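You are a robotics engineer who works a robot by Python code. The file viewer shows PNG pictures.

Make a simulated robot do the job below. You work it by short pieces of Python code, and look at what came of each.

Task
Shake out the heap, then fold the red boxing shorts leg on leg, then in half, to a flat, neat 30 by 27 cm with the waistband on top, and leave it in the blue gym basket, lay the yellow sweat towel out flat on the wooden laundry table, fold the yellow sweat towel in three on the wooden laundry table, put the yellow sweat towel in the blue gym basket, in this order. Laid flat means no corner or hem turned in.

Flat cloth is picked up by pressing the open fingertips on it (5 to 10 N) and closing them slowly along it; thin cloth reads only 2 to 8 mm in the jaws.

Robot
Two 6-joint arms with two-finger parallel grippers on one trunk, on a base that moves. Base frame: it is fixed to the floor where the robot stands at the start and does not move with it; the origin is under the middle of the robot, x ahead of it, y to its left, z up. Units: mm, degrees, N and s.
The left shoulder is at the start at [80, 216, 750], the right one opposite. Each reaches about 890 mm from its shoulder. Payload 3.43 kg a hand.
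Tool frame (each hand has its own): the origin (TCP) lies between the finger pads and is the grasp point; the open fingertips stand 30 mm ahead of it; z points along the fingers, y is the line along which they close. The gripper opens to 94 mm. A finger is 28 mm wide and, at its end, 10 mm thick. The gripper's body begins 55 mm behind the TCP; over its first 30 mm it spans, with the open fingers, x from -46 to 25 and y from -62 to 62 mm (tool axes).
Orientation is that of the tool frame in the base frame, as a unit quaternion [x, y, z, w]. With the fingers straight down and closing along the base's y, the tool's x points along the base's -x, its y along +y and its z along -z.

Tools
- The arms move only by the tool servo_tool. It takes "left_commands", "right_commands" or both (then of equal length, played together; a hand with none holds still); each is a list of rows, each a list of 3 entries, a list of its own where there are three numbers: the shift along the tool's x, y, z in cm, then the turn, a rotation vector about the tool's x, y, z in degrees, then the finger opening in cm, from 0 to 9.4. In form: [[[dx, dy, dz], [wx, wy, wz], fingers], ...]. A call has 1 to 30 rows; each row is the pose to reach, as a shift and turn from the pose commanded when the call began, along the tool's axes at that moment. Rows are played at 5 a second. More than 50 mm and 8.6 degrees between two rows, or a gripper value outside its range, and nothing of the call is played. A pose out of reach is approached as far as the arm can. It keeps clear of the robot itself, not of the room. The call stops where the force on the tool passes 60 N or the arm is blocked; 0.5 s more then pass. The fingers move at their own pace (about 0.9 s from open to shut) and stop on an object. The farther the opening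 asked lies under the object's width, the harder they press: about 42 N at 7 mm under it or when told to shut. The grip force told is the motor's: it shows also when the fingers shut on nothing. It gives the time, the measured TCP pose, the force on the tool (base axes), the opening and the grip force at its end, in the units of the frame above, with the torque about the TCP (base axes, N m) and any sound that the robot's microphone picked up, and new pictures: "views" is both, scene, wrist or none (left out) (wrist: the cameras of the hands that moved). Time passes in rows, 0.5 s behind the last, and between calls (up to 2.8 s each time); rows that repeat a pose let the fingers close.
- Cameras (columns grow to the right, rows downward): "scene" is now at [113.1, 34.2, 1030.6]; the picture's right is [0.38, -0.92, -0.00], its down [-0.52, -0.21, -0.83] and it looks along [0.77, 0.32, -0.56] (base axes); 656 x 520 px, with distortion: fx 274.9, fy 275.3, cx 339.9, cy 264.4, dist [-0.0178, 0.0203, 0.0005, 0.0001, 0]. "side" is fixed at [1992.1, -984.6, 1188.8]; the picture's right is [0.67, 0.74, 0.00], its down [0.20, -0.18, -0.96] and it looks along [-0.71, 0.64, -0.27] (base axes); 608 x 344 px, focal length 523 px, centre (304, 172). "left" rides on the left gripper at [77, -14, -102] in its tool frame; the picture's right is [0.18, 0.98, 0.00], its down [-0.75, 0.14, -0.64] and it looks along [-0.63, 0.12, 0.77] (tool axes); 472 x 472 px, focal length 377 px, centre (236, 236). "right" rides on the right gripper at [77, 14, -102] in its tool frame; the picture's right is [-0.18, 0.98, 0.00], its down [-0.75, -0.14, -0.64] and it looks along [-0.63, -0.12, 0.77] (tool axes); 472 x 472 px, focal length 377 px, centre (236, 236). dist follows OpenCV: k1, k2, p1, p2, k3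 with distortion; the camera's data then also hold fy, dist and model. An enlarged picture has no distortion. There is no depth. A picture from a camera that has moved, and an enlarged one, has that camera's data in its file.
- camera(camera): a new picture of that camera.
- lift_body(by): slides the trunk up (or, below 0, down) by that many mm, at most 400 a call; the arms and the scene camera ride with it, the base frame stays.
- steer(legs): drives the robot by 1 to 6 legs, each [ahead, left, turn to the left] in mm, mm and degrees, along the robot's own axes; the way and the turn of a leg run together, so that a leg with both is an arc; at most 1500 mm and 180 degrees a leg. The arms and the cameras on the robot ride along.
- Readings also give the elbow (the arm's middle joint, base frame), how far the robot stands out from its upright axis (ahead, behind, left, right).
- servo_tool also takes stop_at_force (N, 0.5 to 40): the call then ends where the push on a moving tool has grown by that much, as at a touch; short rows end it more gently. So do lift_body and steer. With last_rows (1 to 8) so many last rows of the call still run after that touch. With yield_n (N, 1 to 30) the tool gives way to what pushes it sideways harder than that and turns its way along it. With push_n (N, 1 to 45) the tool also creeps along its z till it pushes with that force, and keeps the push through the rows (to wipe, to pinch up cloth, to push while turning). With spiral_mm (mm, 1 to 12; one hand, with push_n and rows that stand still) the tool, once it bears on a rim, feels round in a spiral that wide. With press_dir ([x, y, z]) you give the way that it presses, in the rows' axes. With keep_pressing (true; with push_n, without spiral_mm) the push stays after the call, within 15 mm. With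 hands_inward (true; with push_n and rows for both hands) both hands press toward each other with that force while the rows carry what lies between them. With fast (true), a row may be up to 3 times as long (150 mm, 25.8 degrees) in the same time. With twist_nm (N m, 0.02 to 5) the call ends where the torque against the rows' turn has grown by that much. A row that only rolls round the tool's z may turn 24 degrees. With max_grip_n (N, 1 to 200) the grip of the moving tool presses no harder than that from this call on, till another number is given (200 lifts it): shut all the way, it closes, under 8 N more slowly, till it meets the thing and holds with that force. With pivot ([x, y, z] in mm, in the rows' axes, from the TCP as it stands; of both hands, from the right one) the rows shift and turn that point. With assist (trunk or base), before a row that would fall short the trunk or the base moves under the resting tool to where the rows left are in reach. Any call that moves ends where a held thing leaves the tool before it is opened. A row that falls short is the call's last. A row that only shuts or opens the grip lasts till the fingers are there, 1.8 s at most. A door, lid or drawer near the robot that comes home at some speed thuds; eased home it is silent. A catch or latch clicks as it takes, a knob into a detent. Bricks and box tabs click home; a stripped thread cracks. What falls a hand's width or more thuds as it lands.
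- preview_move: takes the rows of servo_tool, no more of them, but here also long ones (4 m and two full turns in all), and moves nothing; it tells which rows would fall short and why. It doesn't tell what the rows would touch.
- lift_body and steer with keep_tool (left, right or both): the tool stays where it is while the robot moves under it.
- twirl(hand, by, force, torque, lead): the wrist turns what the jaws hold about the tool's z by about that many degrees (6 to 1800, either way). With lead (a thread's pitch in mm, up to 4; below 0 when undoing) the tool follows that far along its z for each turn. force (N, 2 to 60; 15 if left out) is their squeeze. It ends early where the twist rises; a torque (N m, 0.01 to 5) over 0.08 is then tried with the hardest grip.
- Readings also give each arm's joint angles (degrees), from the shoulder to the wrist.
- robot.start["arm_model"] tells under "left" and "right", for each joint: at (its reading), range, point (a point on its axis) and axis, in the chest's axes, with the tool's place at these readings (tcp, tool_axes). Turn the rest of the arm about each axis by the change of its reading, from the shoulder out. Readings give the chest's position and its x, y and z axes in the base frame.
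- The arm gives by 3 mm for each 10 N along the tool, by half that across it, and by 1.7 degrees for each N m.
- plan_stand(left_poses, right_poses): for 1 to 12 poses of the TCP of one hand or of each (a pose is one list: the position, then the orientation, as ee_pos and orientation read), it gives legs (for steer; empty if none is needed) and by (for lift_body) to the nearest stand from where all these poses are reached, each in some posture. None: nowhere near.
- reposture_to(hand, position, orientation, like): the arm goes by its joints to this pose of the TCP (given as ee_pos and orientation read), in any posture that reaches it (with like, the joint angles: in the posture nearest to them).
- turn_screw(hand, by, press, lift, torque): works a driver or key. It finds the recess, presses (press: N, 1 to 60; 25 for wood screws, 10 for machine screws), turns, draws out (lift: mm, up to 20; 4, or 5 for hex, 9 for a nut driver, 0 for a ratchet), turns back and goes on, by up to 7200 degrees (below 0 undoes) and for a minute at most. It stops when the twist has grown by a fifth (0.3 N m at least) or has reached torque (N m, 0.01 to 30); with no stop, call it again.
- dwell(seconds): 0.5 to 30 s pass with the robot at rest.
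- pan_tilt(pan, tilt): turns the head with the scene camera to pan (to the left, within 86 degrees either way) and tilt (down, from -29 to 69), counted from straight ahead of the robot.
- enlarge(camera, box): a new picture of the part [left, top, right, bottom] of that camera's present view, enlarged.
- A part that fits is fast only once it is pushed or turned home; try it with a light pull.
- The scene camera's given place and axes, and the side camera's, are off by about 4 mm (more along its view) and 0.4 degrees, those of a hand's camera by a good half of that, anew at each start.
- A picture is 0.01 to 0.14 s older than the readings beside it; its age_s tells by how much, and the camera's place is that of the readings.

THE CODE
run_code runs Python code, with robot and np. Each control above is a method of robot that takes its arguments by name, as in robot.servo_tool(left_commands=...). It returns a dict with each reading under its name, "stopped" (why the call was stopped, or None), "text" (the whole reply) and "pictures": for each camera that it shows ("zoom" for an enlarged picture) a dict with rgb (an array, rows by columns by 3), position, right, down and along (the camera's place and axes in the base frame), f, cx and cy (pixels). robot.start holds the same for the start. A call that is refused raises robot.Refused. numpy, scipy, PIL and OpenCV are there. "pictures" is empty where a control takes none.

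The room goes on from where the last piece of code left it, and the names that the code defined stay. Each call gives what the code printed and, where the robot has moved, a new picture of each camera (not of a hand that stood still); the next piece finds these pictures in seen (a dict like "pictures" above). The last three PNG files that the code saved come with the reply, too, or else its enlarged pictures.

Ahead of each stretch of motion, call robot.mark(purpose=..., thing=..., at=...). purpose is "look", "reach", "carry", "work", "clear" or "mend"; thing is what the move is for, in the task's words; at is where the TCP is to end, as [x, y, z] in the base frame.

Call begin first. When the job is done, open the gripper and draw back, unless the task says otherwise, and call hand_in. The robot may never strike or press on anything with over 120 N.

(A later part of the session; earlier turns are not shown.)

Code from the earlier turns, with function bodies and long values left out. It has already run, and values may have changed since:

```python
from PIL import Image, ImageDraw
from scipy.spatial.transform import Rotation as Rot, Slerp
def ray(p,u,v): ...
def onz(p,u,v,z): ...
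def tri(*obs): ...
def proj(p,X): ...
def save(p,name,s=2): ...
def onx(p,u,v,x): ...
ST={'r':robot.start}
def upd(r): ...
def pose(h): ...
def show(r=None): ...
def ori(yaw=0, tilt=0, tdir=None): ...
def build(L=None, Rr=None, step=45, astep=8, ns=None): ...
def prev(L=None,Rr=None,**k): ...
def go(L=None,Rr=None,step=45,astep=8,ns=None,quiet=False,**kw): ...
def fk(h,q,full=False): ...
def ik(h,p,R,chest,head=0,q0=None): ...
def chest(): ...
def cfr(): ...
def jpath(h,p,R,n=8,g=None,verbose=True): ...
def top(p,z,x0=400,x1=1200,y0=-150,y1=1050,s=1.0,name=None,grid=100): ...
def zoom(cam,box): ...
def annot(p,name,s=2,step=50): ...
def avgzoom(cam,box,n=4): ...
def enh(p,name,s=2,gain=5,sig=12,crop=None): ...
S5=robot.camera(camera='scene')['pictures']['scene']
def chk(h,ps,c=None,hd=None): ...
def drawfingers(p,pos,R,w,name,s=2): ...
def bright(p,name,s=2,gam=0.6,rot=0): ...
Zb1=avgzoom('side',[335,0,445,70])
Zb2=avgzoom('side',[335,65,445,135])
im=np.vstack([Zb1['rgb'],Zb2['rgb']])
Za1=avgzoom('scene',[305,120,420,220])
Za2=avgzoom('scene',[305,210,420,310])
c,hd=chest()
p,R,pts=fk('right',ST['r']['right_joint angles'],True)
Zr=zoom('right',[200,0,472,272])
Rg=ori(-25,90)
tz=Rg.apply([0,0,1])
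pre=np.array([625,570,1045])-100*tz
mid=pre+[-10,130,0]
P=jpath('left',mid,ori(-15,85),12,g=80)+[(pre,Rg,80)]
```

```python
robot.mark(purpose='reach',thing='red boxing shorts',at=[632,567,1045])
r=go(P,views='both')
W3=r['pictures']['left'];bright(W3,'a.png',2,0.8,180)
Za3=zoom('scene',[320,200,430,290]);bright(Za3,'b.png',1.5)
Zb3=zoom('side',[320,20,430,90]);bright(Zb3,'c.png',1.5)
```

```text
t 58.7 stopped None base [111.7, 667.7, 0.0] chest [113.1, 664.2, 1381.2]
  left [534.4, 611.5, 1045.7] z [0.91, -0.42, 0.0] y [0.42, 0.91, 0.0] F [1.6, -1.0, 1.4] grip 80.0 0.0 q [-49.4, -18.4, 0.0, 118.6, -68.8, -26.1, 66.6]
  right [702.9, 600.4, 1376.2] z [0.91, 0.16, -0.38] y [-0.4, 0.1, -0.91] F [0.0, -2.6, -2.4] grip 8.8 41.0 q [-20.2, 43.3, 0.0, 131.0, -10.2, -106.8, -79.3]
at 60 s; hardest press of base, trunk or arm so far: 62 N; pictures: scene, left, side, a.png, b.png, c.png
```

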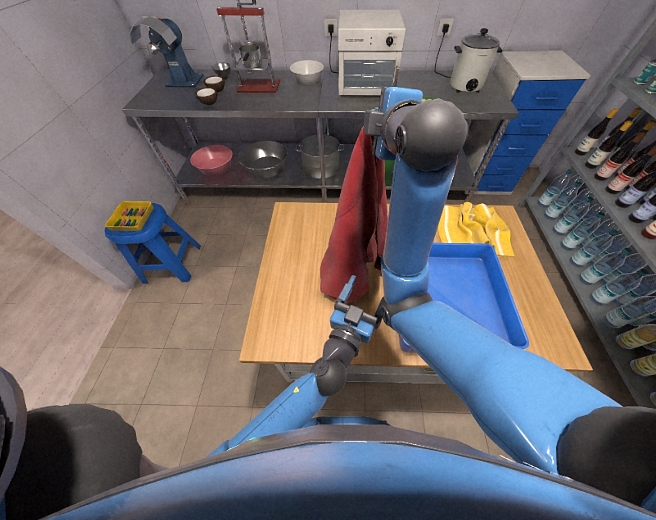

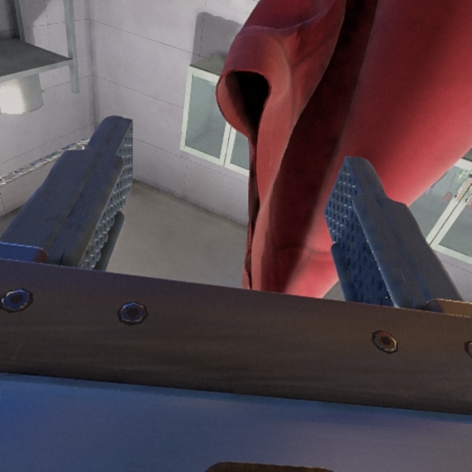

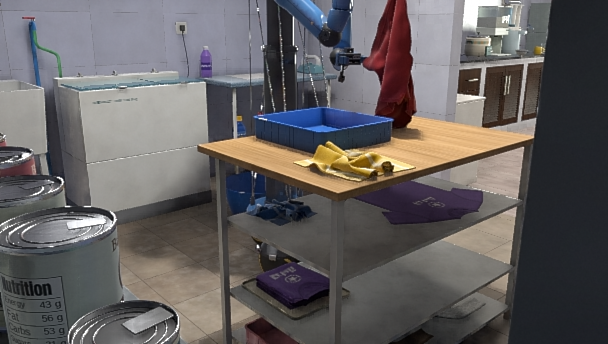

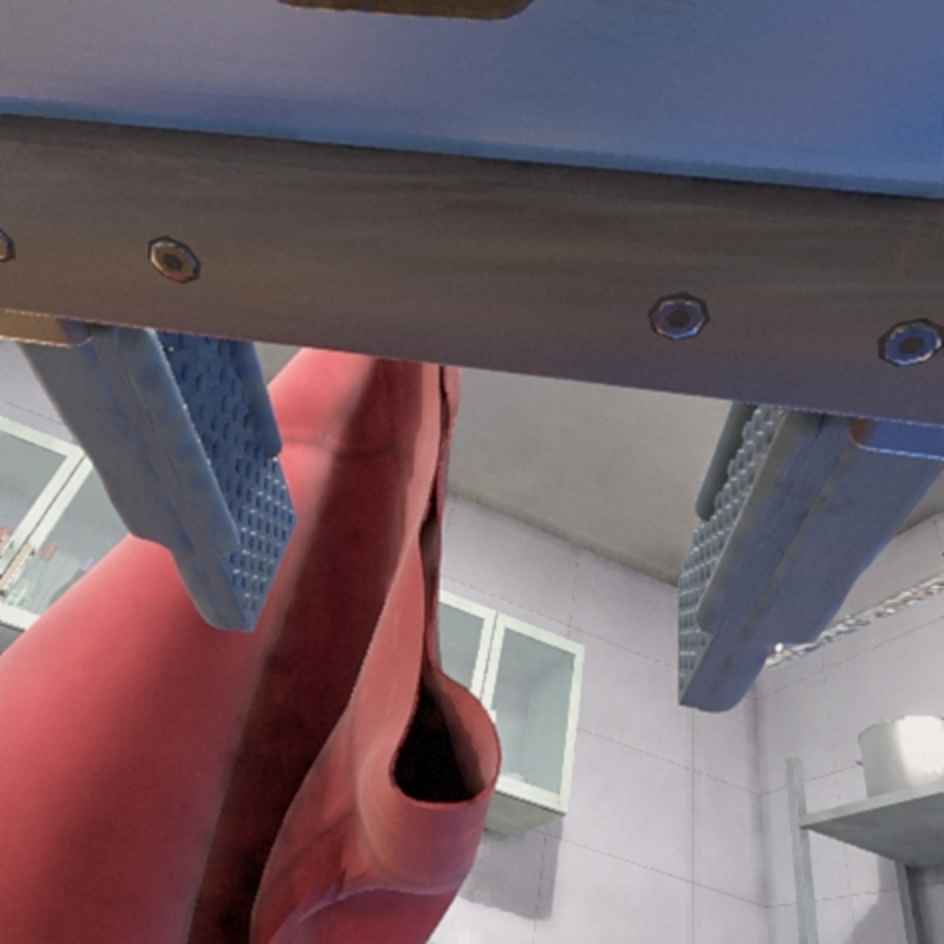

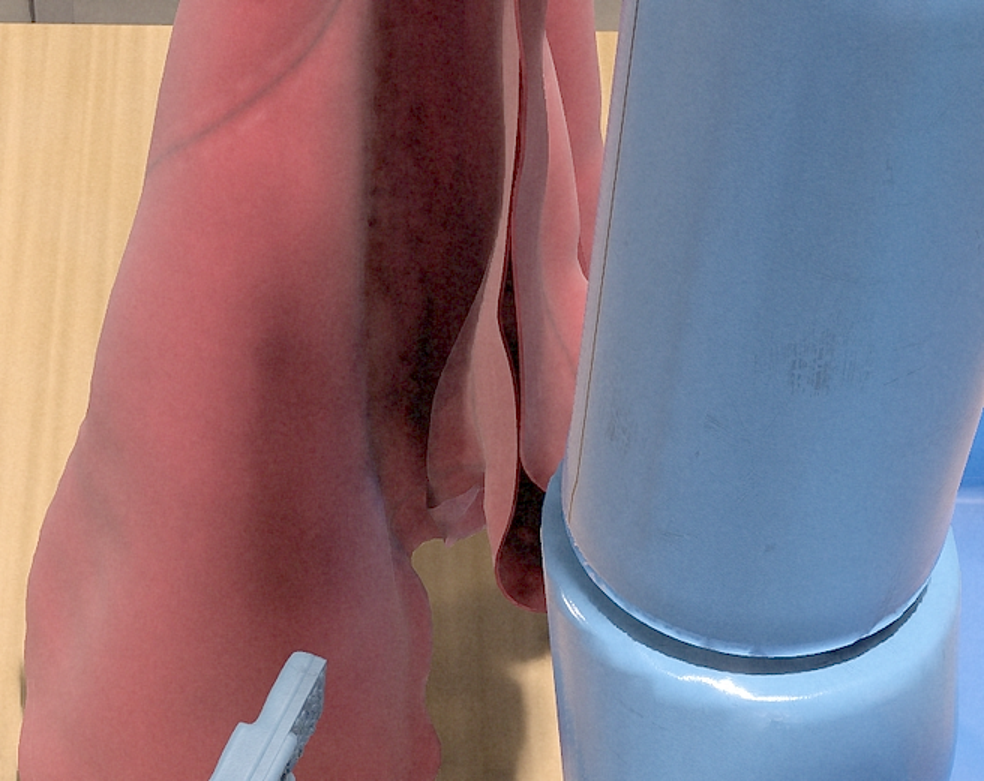

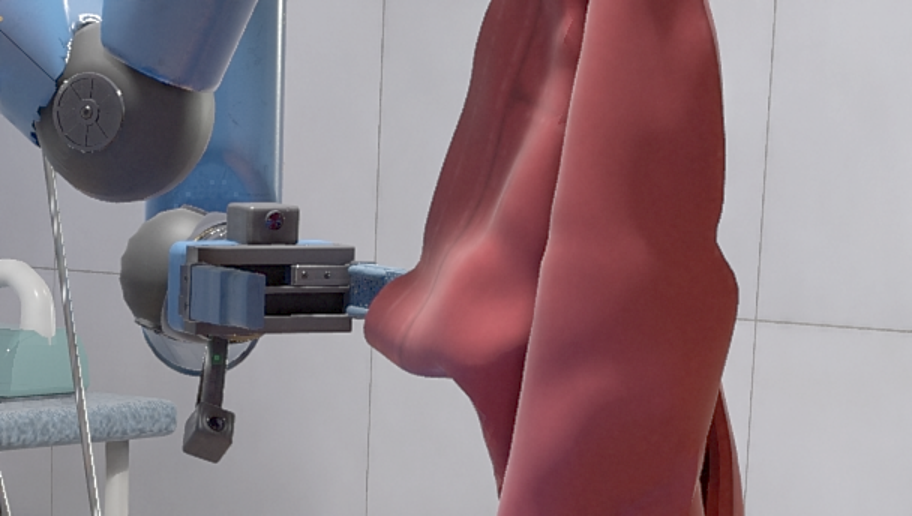

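```python
f=lambda u,v:(W3,471.5-u/2,471.5-v/2)
print('loop bottom',tri(f(440,803),(Za3,528/1.5,607/1.5),(Zb3,365/1.5,335/1.5)))
print('loop bottom2',tri(f(440,803),(Zb3,365/1.5,335/1.5)))
print('loop top',tri(f(428,668),(Za3,520/1.5,457/1.5)))
print('slit',tri(f(432,520),(Za3,505/1.5,300/1.5)))
print('band seam',tri(f(400,893),(Zb3,403/1.5,367/1.5)))
for u,v in[(395,770),(498,770)]:
    o,d=ray(*f(u,v));print(o+d*(1040-o[2])/d[2])
```

```text
loop bottom (array([ 617.9,  566.4, 1030.3]), [10.4, 4.8, 7.2])
loop bottom2 (array([ 606.9,  576.7, 1027.7]), [7.7, 7.7])
loop top (array([ 646.7,  571.7, 1069. ]), [5.7, 5.7])
slit (array([ 656.1,  581.4, 1128.1]), [5.1, 5.1])
band seam (array([ 634.2,  574. , 1012.6]), [7.5, 7.5])
[ 658.5  576.8 1040. ]
[ 630.2  556.3 1040. ]
at 60 s; hardest press of base, trunk or arm so far: 62 N; pictures: none, as the robot has not moved
```

```python
Rg=ori(-23,85)
r=go([([590,587,1043],Rg,76),([634,568,1039],Rg,70),(None,None,0),(None,None,0)],step=[35,25,25,25],ns=[0,0,4,1],views='both')
W3=r['pictures']['left'];bright(W3,'a.png',2,0.8,180)
Zb3=zoom('side',[320,20,430,90]);bright(Zb3,'c.png',1.5)
```

```text
t 64.8 stopped None base [111.7, 667.7, 0.0] chest [112.9, 664.9, 1381.2]
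  left [634.5, 569.2, 1038.4] z [0.92, -0.39, -0.09] y [0.39, 0.92, -0.0] F [-0.1, -2.3, 0.4] grip 7.2 28.4 q [-42.5, -1.6, 0.0, 105.2, -47.5, -26.8, 46.0]
  right [702.7, 601.0, 1376.2] z [0.91, 0.16, -0.38] y [-0.4, 0.1, -0.91] F [-0.1, -1.6, -4.1] grip 8.8 41.5 q [-20.2, 43.3, 0.0, 131.0, -10.2, -106.8, -79.3]
at 65 s; hardest press of base, trunk or arm so far: 62 N; pictures: scene, left, side, a.png, c.png
```

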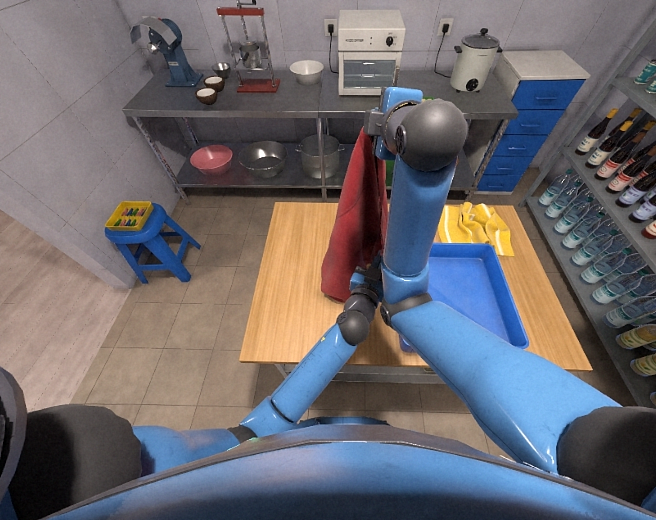

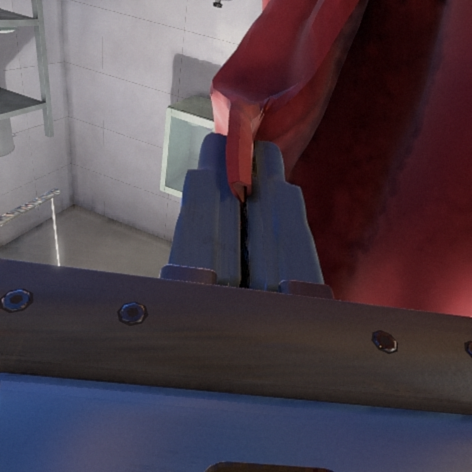

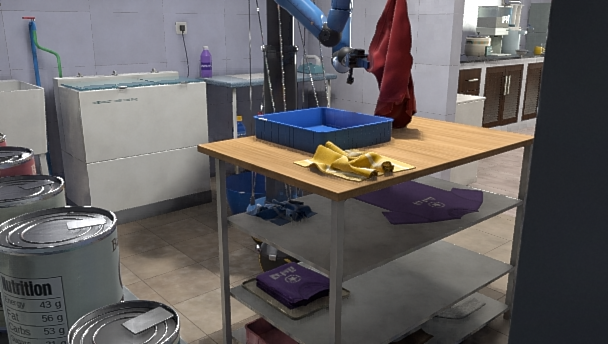

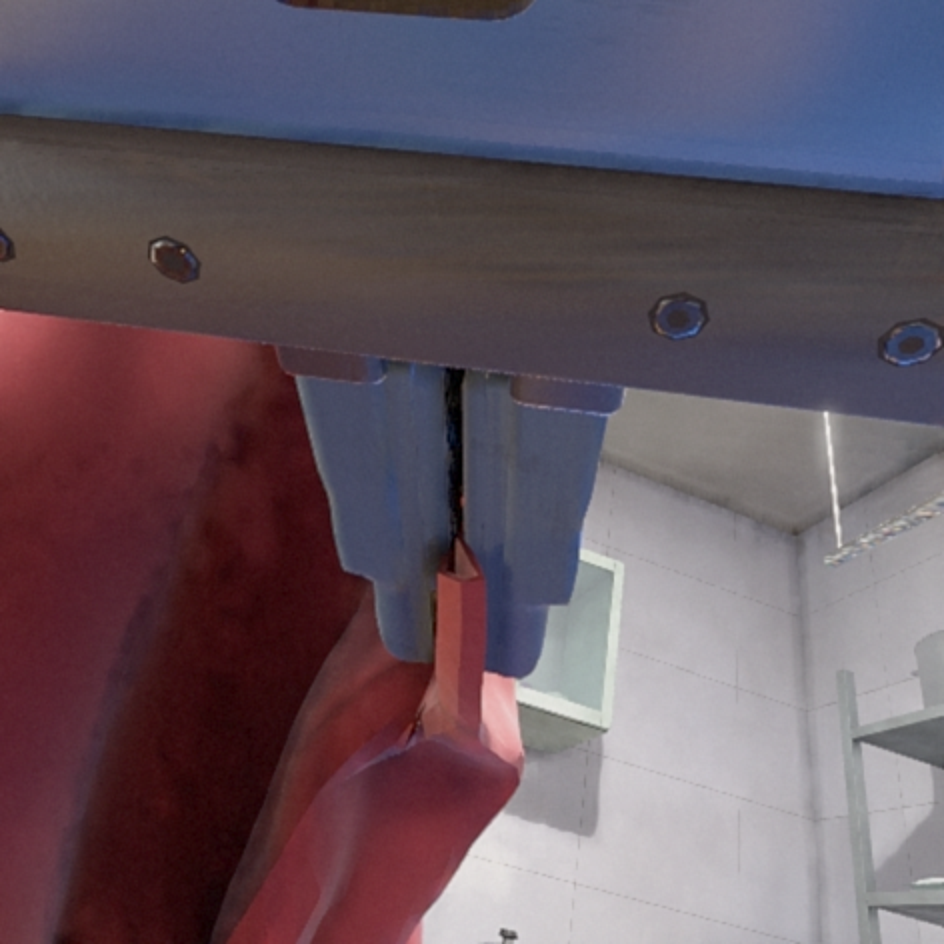

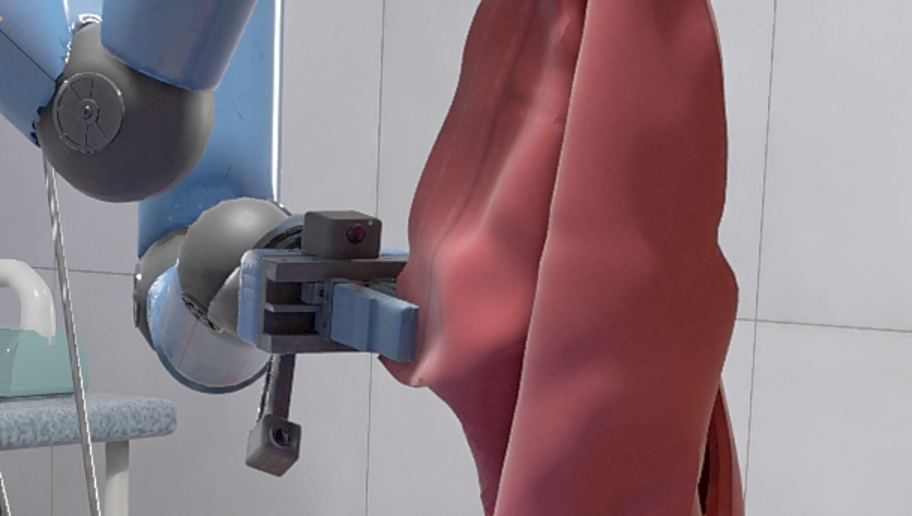

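```python
def slerp(Ra,Rb,s): return Rot.from_rotvec((Rb*Ra.inv()).as_rotvec()*s)*Ra
pl,Rl=pose('left');pr,Rr_=pose('right')
RL=ori(-90,70,0);RR=ori(90,70,0)
rel=[(-75,70,-315),(-75,170,-262),(-50,260,-175),(-25,312,-85),(0,330,0)]
Lp=[];Rp=[]
for i,d in enumerate(rel):
    s=(i+1)/5;q=pr+(np.array([700,530,1390])-pr)*s
    Rp.append((q,slerp(Rr_,RR,s),0));Lp.append((q+d,slerp(Rl,RL,s),0))
chk('left',Lp);chk('right',Rp[-1:]);
rows,_=build(Lp,Rp,step=35);t=robot.preview_move(left_commands=rows['left'],right_commands=rows['right'])['text'];print(t)
if t.startswith('every'):
    robot.mark(purpose='work',thing='red boxing shorts',at=[700,860,1390])
    r=go(Lp,Rp,step=35,views='both')
    Za=zoom('scene',[220,80,480,300]);bright(Za,'a.png',1.6,.8)
    Zb=zoom('side',[280,0,520,150]);bright(Zb,'b.png',1.6,.8)
```

```text
left [ 627.2  656.8 1064. ] q [-31.7  -8.9   0.  120.7 -19.3 -34.1   1.3] err 0.0
left [ 626.6  742.6 1119.7] q [-18.   -9.3   0.  135.   -1.  -51.  -33.6] err 0.0
left [ 651.1  818.4 1209.5] q [ -4.5   5.4   0.  142.9   7.5 -77.1 -56.7] err 0.0
left [ 675.5  856.2 1302.2] q [ -0.7  25.5   0.  142.5   5.3 -98.3 -72.3] err 0.0
left [ 700.  860. 1390.] q [  -3.7   43.3    0.   136.2   -3.7 -109.5  -90. ] err 0.0
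right [ 700.  530. 1390.] q [ -14.4   43.5    0.   134.4  -14.2 -108.   -89.5] err 0.0
every row is in reach
t 70.1 stopped None base [111.7, 667.7, 0.0] chest [113.2, 664.8, 1381.2]
  left [698.8, 859.0, 1390.8] z [0.94, -0.0, -0.34] y [0.34, -0.0, 0.94] F [0.5, -4.2, -1.8] grip 7.2 28.0 q [-3.9, 43.5, 0.0, 136.4, -3.6, -109.8, -89.9]
  right [700.4, 530.2, 1389.7] z [0.94, 0.01, -0.34] y [-0.34, 0.0, -0.94] F [2.1, 1.4, -2.0] grip 8.8 41.3 q [-14.1, 43.5, 0.0, 134.6, -13.6, -108.1, -89.4]
at 71 s; hardest press of base, trunk or arm so far: 62 N; pictures: scene, right, left, side, a.png, b.png
```

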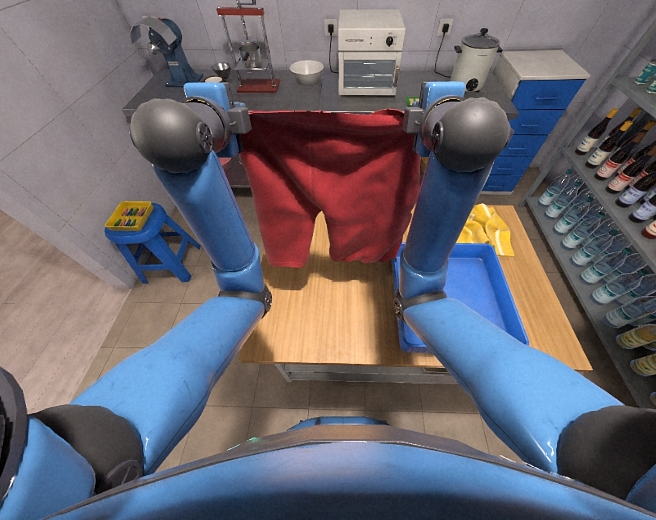

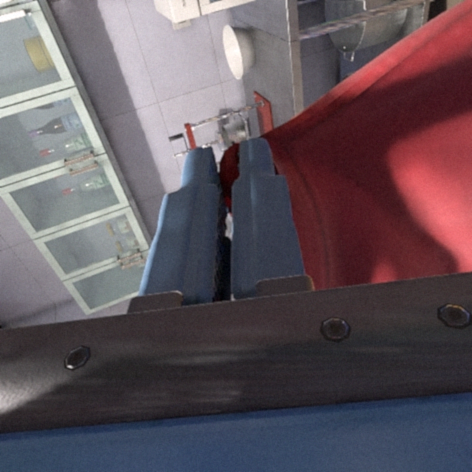

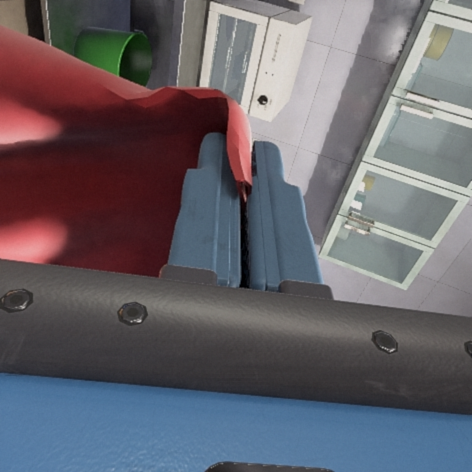

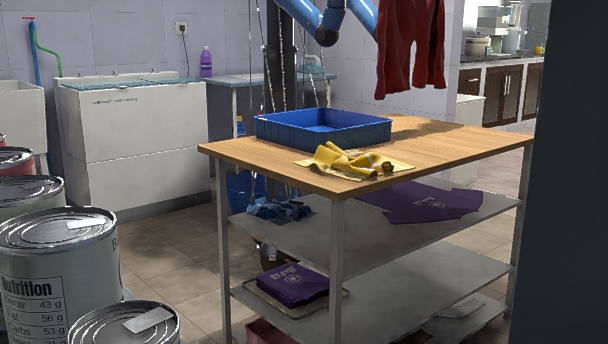

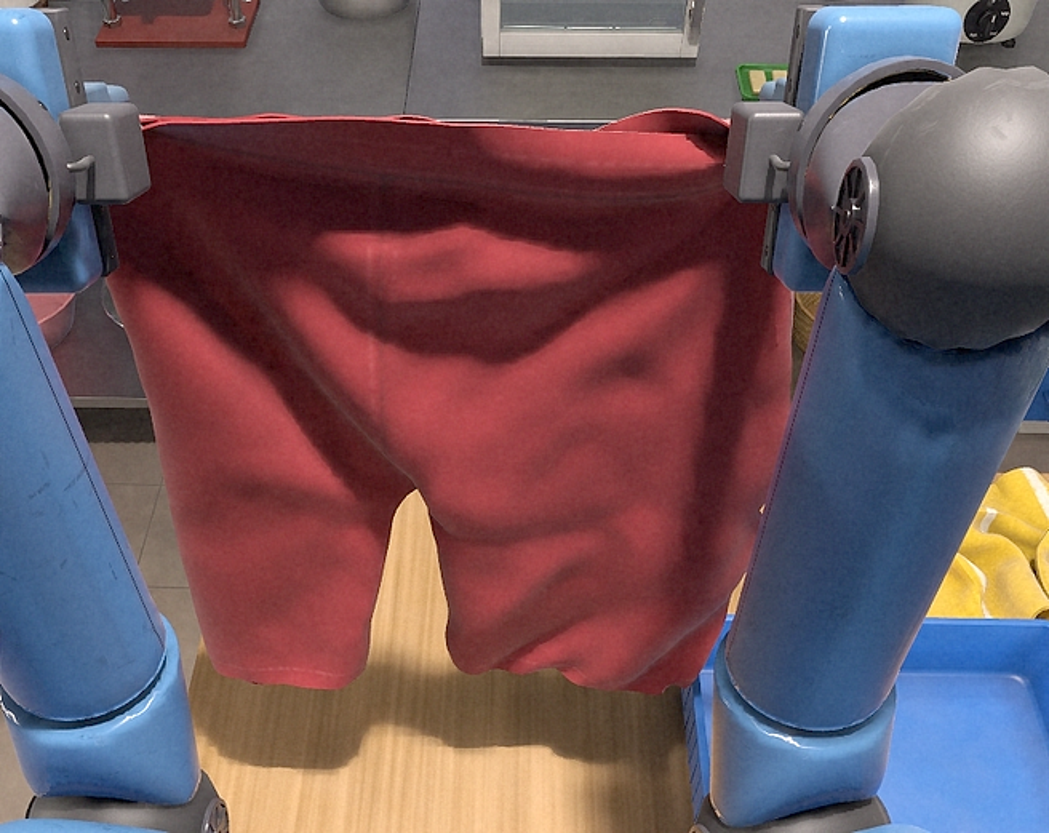

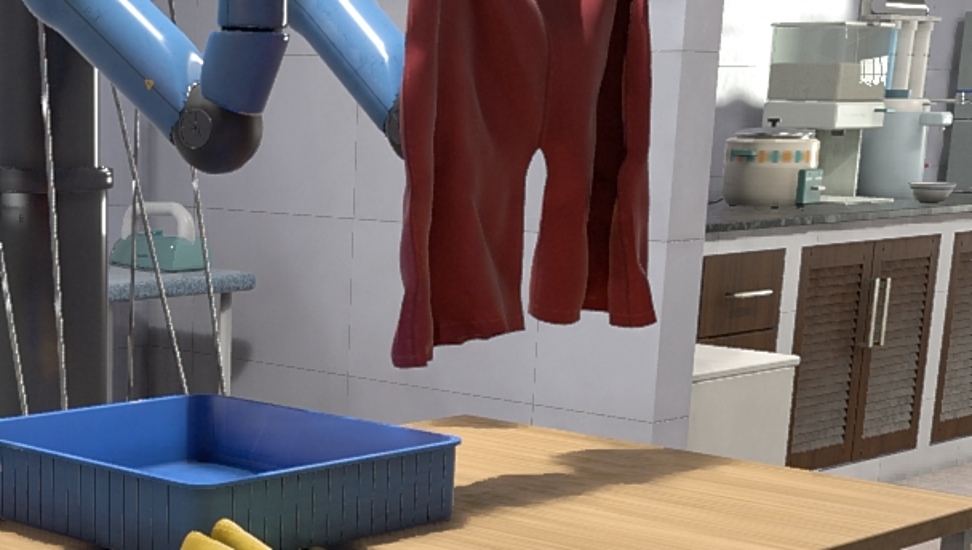

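```python
print('crotch',tri((Za,417/1.6,489/1.6),(Zb,540/1.6,149/1.6)))
print('R inner hem',tri((Za,460/1.6,668/1.6),(Zb,522/1.6,329/1.6)))
print('L inner hem',tri((Za,352/1.6,686/1.6),(Zb,545/1.6,322/1.6)))
print('R outer hem',tri((Za,690/1.6,688/1.6),(Zb,397/1.6,365/1.6)))
print('L outer hem',tri((Za,215/1.6,672/1.6),(Zb,650/1.6,324/1.6)))
for a in [(378,180),(375,250),(375,380),(145,125),(725,135),(430,122)]: print(a,onx(Za,a[0]/1.6,a[1]/1.6,725))
Zc=avgzoom('scene',[235,95,425,200]);enh(Zc,'a.png',2,7,8)
Zd=avgzoom('side',[360,0,470,110]);bright(Zd,'b.png',2,.55)
```

```text
crotch (array([ 742.3,  713. , 1128.9]), [0.3, 0.3])
R inner hem (array([738.5, 692.1, 939.2]), [8.6, 8.6])
L inner hem (array([712.7, 776.7, 940.7]), [2.5, 2.5])
R outer hem (array([730.9, 498.3, 919.5]), [8.2, 8.2])
L outer hem (array([752. , 904.7, 924.4]), [14.7, 14.7])
(378, 180) [ 725.   719.3 1354.3]
(375, 250) [ 725.   724.1 1316.6]
(375, 380) [ 725.   731.5 1233. ]
(145, 125) [ 725.   828.5 1381.1]
(725, 135) [ 725.   550.2 1376.5]
(430, 122) [ 725.   692.1 1382.5]
at 74 s; hardest press of base, trunk or arm so far: 62 N; pictures: a.png, b.png
```

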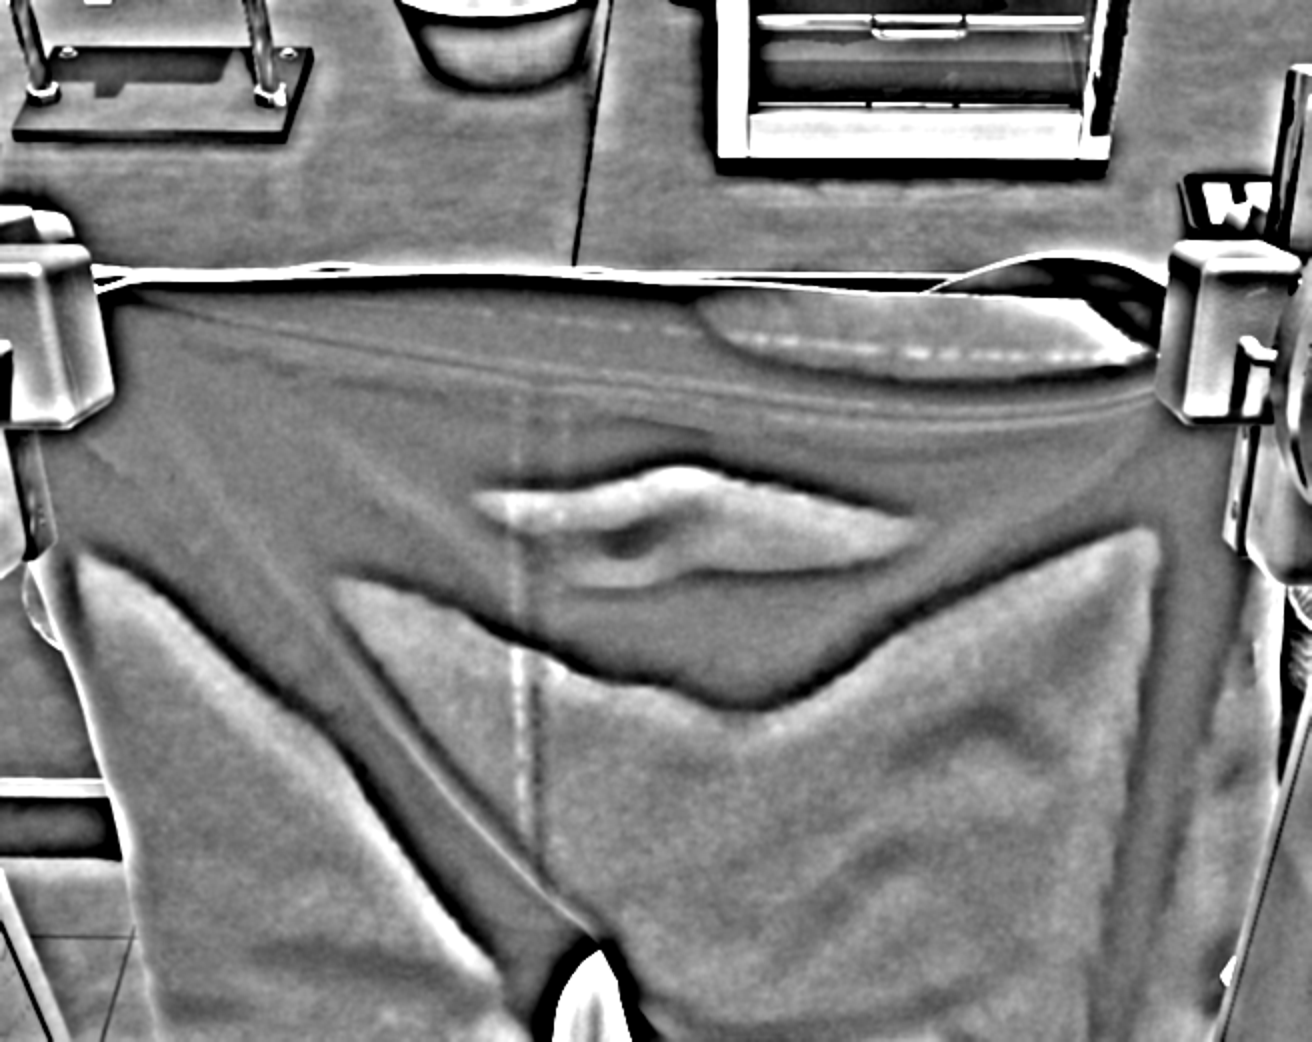

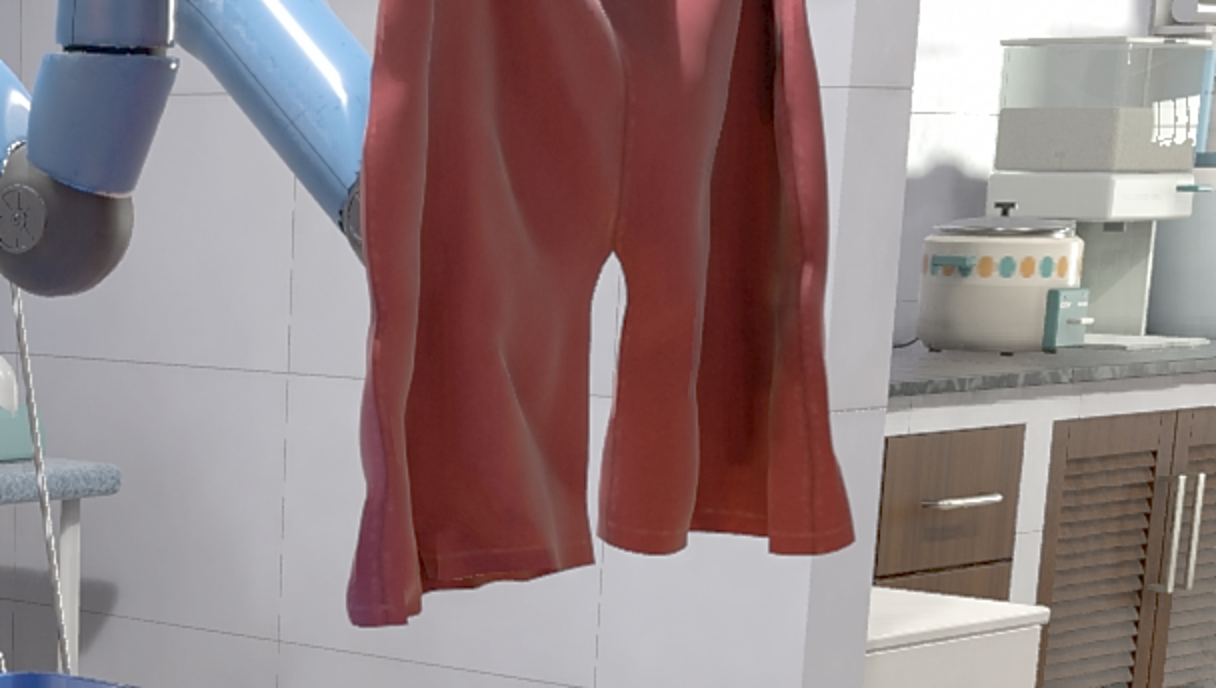

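```python
def two(x,yc,z,w,pitch,g=None):
    return ([x,yc+w/2,z],ori(-90,pitch,0),g),([x,yc-w/2,z],ori(90,pitch,0),g)
def split(l): return [a for a,b in l],[b for a,b in l]
SH=[two(720,705,1440,332,78),two(780,715,1350,332,70),two(730,725,1450,332,80),two(790,735,1350,332,70),two(740,745,1450,332,80),two(800,745,1370,332,75),two(810,745,1370,332,75)]
def tip(x,z,pitch,yc=745,w=334,g=None):
    a=np.radians(pitch);return two(x-30*np.sin(a),yc,z+30*np.cos(a),w,pitch,g)
LAY=[tip(960,1350,82),tip(1040,1310,88),tip(1055,1265,88),tip(1030,1232,85),tip(970,1190,80),tip(800,1040,62),tip(640,900,48),tip(560,830,42),tip(515,805,40)]
for l in (SH,LAY):
    a,b=split(l);chk('left',a);chk('right',b)
a,b=split(SH+LAY);prev(a,b,step=149,astep=25)
print(onz(S5,340,415,250),onz(S5,340,415,150))
```

```text
left [ 720.  871. 1440.] q [  -1.6   47.7    0.   132.9   -1.7 -102.6  -90. ] err 0.0
left [ 780.  881. 1350.] q [  0.1  40.3   0.  122.    0.1 -92.3 -90. ] err 0.0
left [ 730.  891. 1450.] q [  1.8  48.4   0.  131.1   1.8 -99.5 -90. ] err 0.0
left [ 790.  901. 1350.] q [  2.9  41.    0.  119.8   2.7 -90.9 -91. ] err 0.0
left [ 740.  911. 1450.] q [  5.1  48.6   0.  129.    5.  -97.7 -90.2] err 0.0
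left [ 800.  911. 1370.] q [  4.3  41.8   0.  118.7   4.1 -85.6 -91.4] err 0.0
left [ 810.  911. 1370.] q [  4.2  42.6   0.  116.6   4.1 -84.2 -91.5] err 0.0
right [ 720.  539. 1440.] q [ -15.4   47.9    0.   130.7  -15.3 -100.7  -89.6] err 0.0
right [ 780.  549. 1350.] q [-14.2  41.1   0.  119.5 -13.4 -91.2 -85.3] err 0.0
right [ 730.  559. 1450.] q [-18.2  48.8   0.  127.8 -18.  -96.8 -89. ] err 0.0
right [ 790.  569. 1350.] q [-16.5  42.3   0.  116.3 -15.5 -89.4 -84. ] err 0.0
right [ 740.  579. 1450.] q [-20.6  49.4   0.  124.7 -20.4 -94.5 -87.9] err 0.0
right [ 800.  579. 1370.] q [-17.6  43.2   0.  114.7 -17.1 -83.9 -83.4] err 0.0
right [ 810.  579. 1370.] q [-17.2  44.    0.  112.6 -16.8 -82.6 -83.2] err 0.0
left [ 930.3  912.  1354.2] q [  3.4  48.7   0.   89.7   4.  -56.4 -92.7] err 0.0
left [1010.  912. 1311.] q [  3.   54.3   0.   64.    5.8 -30.5 -95.1] err 0.0
left [1025.  912. 1266.] q [  2.9  54.5   0.   55.2   7.8 -21.9 -97.3] err 0.0
left [1000.1  912.  1234.6] q [  3.   48.3   0.   63.6   6.6 -27.1 -96.1] err 0.0
left [ 940.5  912.  1195.2] q [  3.3  37.2   0.   80.7   5.3 -38.  -94.8] err 0.0
left [ 773.5  912.  1054.1] q [  4.5  10.7   0.  107.6   4.8 -56.5 -94.8] err 0.0
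left [617.7 912.  920.1] q [  6.6 -12.7   0.  116.    5.9 -55.7 -97.8] err 0.0
left [539.9 912.  852.3] q [   8.6  -22.8    0.   114.4    7.5  -50.1 -101.2] err 0.0
left [495.7 912.  828. ] q [  10.5  -28.5    0.   114.3    9.2  -46.6 -104.4] err 0.0
right [ 930.3  578.  1354.2] q [-13.6  50.4   0.   85.8 -16.4 -55.5 -78.6] err 0.0
right [1010.  578. 1311.] q [-11.9  56.7   0.   59.  -24.3 -30.  -68.2] err 0.0
right [1025.  578. 1266.] q [-11.6  57.4   0.   49.3 -32.6 -21.9 -58.9] err 0.0
right [1000.1  578.  1234.6] q [-12.1  50.9   0.   58.5 -27.1 -27.2 -64.4] err 0.0
right [ 940.5  578.  1195.2] q [-13.3  39.4   0.   76.5 -21.5 -38.2 -70.5] err 0.0
right [ 773.5  578.  1054.1] q [-17.9  13.5   0.  103.8 -18.7 -57.9 -71.2] err 0.0
right [617.7 578.  920.1] q [-25.3  -8.4   0.  112.2 -21.4 -60.5 -61.5] err 0.0
right [539.9 578.  852.3] q [-31.6 -17.4   0.  110.5 -24.4 -58.1 -52. ] err 0.0
right [495.7 578.  828. ] q [-37.  -22.1   0.  110.4 -27.3 -57.6 -44.5] err 0.0
rows 18
every row is in reach
[355.4 663.7 250. ] [366.3 664.  150. ]
at 76 s; hardest press of base, trunk or arm so far: 62 N; pictures: scene, side
```

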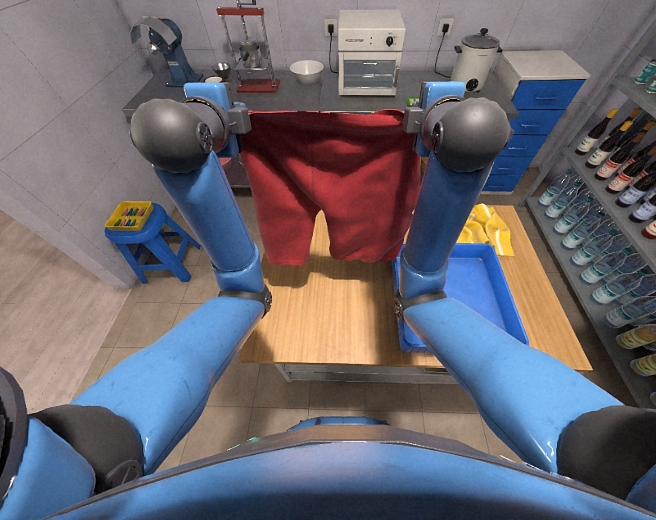

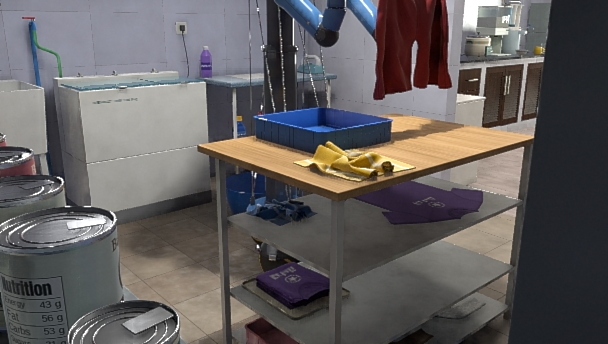

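```python
robot.mark(purpose='work',thing='red boxing shorts',at=[1010,912,1311])
SH=[two(720,705,1445,332,78),two(720,705,1445,332,78),two(790,720,1345,332,70),two(790,720,1345,332,70),two(735,735,1450,332,80),two(735,735,1450,332,80),two(810,745,1345,332,72),two(810,745,1345,332,72)]
a,b=split(SH);r=go(a,b,step=149,astep=25,fast=True)
assert not r['stopped']
a,b=split([tip(960,1340,82),tip(1040,1310,88)]);r=go(a,b,step=35,views='both')
Za=zoom('scene',[220,80,440,260]);bright(Za,'a.png',1.6,.8)
Zb=zoom('side',[360,0,600,170]);bright(Zb,'b.png',1.6,.8)
```

```text
t 78.5 stopped None base [111.8, 667.7, 0.0] chest [109.1, 665.3, 1381.2]
  left [806.2, 912.5, 1346.8] z [0.95, 0.0, -0.31] y [0.31, 0.01, 0.95] F [0.0, -5.0, -0.8] grip 7.2 28.0 q [4.0, 40.8, 0.0, 116.1, 3.9, -84.9, -91.3]
  right [806.0, 579.3, 1346.8] z [0.95, -0.0, -0.3] y [-0.3, 0.0, -0.95] F [0.1, 0.1, -0.8] grip 8.8 41.1 q [-17.0, 42.1, 0.0, 112.3, -16.5, -83.4, -82.5]
t 80.3 stopped None base [111.8, 667.7, 0.0] chest [115.3, 665.1, 1381.1]
  left [1015.3, 911.1, 1307.0] z [1.0, -0.0, -0.04] y [0.04, -0.0, 1.0] F [1.0, -6.0, -0.9] grip 7.2 28.4 q [2.7, 54.9, 0.0, 62.6, 5.8, -30.0, -95.4]
  right [1016.3, 577.6, 1306.6] z [1.0, 0.01, -0.05] y [-0.05, -0.0, -1.0] F [0.3, 1.3, -2.3] grip 8.8 41.1 q [-11.5, 57.4, 0.0, 57.6, -23.5, -29.6, -68.7]
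at 81 s; hardest press of base, trunk or arm so far: 62 N; pictures: scene, right, left, side, a.png, b.png
```

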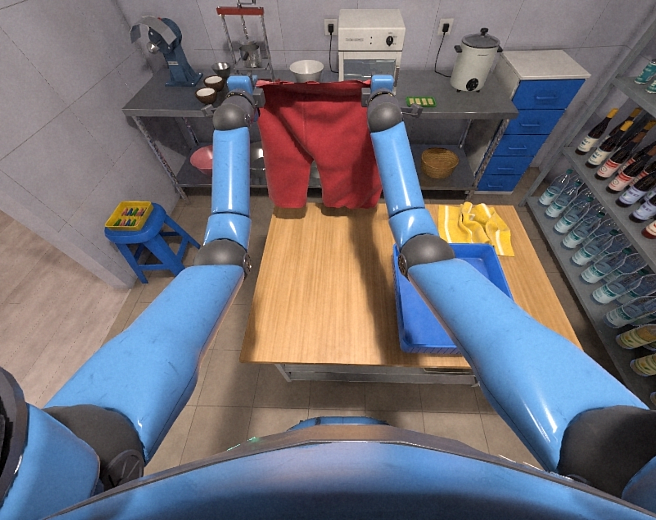

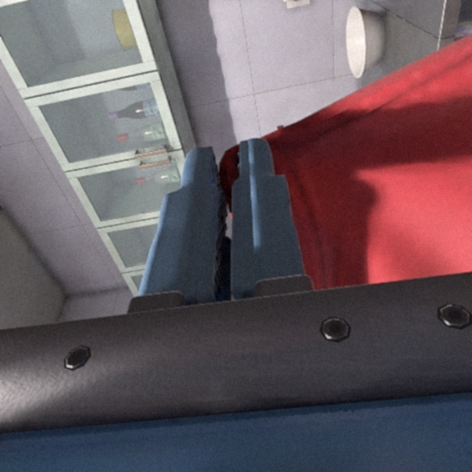

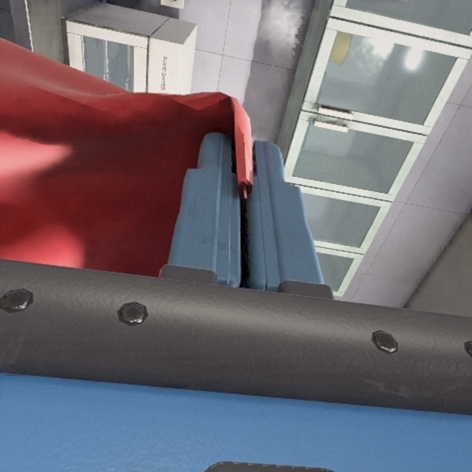

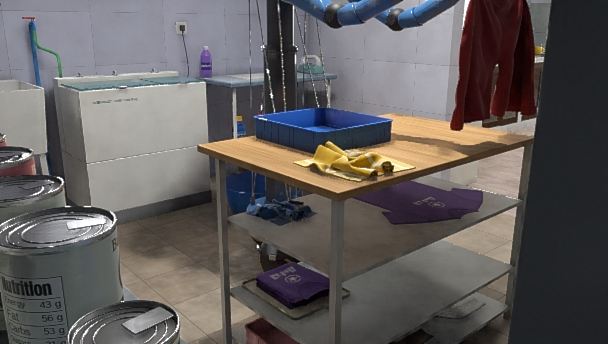

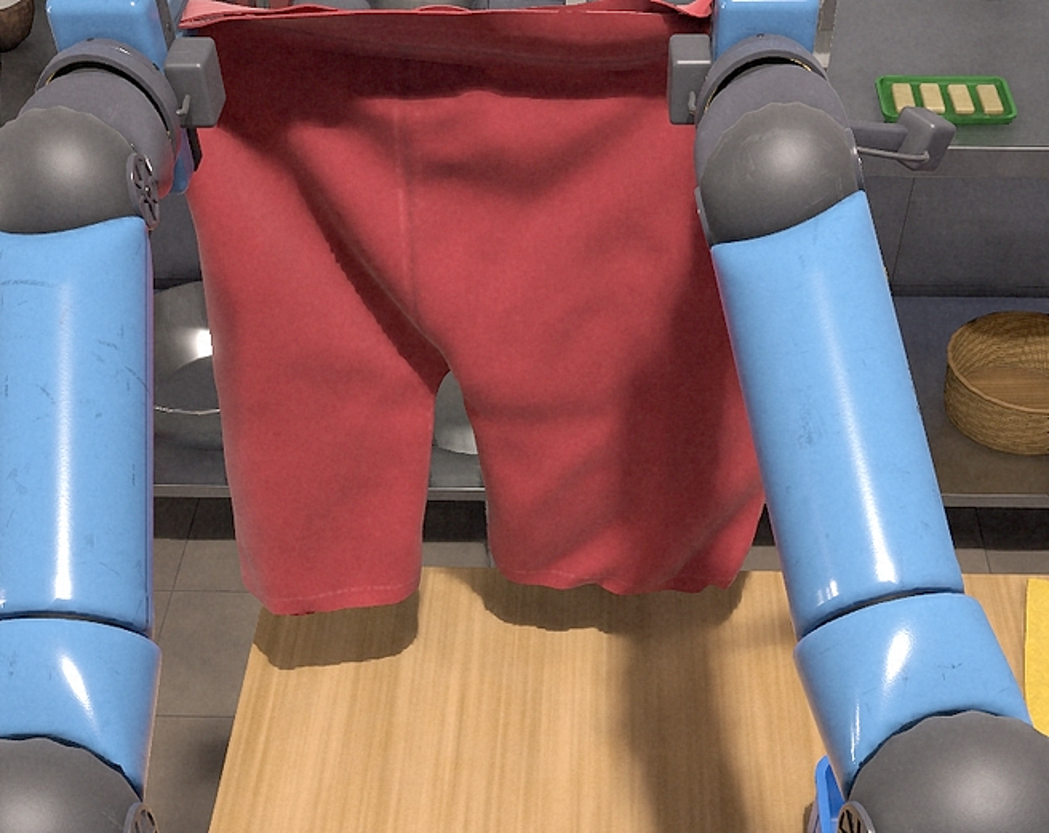

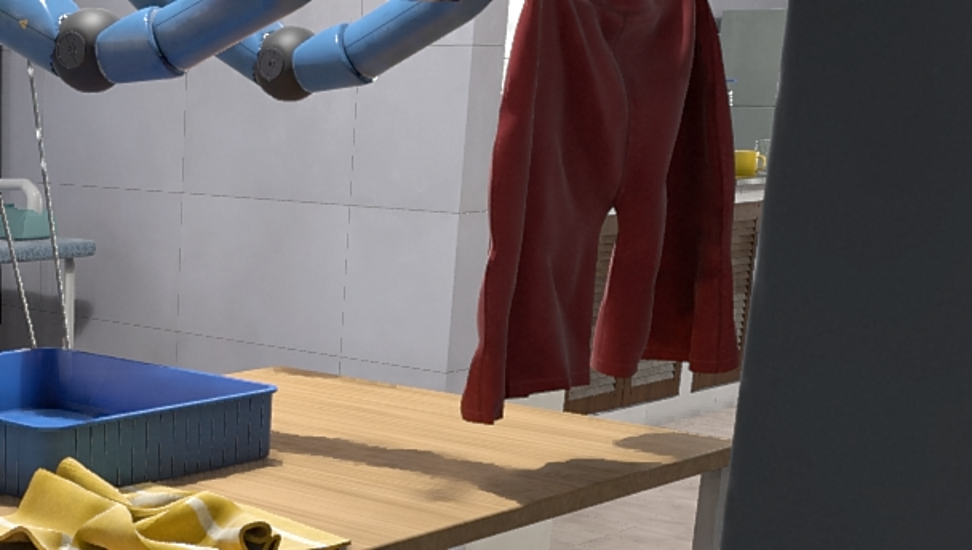

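```python
robot.mark(purpose='carry',thing='red boxing shorts',at=[498,905,835])
Y=740
LAY=[tip(1050,1272,88,Y),tip(1028,1240,85,Y),tip(970,1195,80,Y),tip(800,1045,62,Y),tip(640,905,48,Y),tip(560,835,42,Y),tip(518,810,40,Y)]
a,b=split(LAY);r=go(a,b,step=[25,25,30,35,35,30,20],views='both')
def look(box=[200,170,470,385],z=790,name='a.png',s=1.5,ext=(400,1150,350,1100),n=2):
    p=avgzoom('scene',box,n);top(p,z,*ext,s,name=name,grid=50);return p
Zt=look()
Zb=zoom('side',[330,70,560,200]);bright(Zb,'b.png',1.6,.8)
```

```text
t 86.7 stopped None base [111.7, 667.7, 0.0] chest [112.1, 664.7, 1381.2]
  left [498.4, 906.8, 832.0] z [0.65, -0.0, -0.76] y [0.76, 0.0, 0.65] F [1.8, -1.7, -0.8] grip 7.2 28.5 q [8.7, -28.3, 0.0, 114.7, 8.1, -46.5, -102.2]
  right [496.5, 574.2, 832.8] z [0.65, -0.01, -0.76] y [-0.76, 0.0, -0.65] F [0.8, -0.8, -1.7] grip 8.8 41.1 q [-36.3, -22.5, 0.0, 111.3, -27.5, -57.7, -44.8]
at 87 s; hardest press of base, trunk or arm so far: 62 N; pictures: scene, right, left, side, a.png, b.png
```

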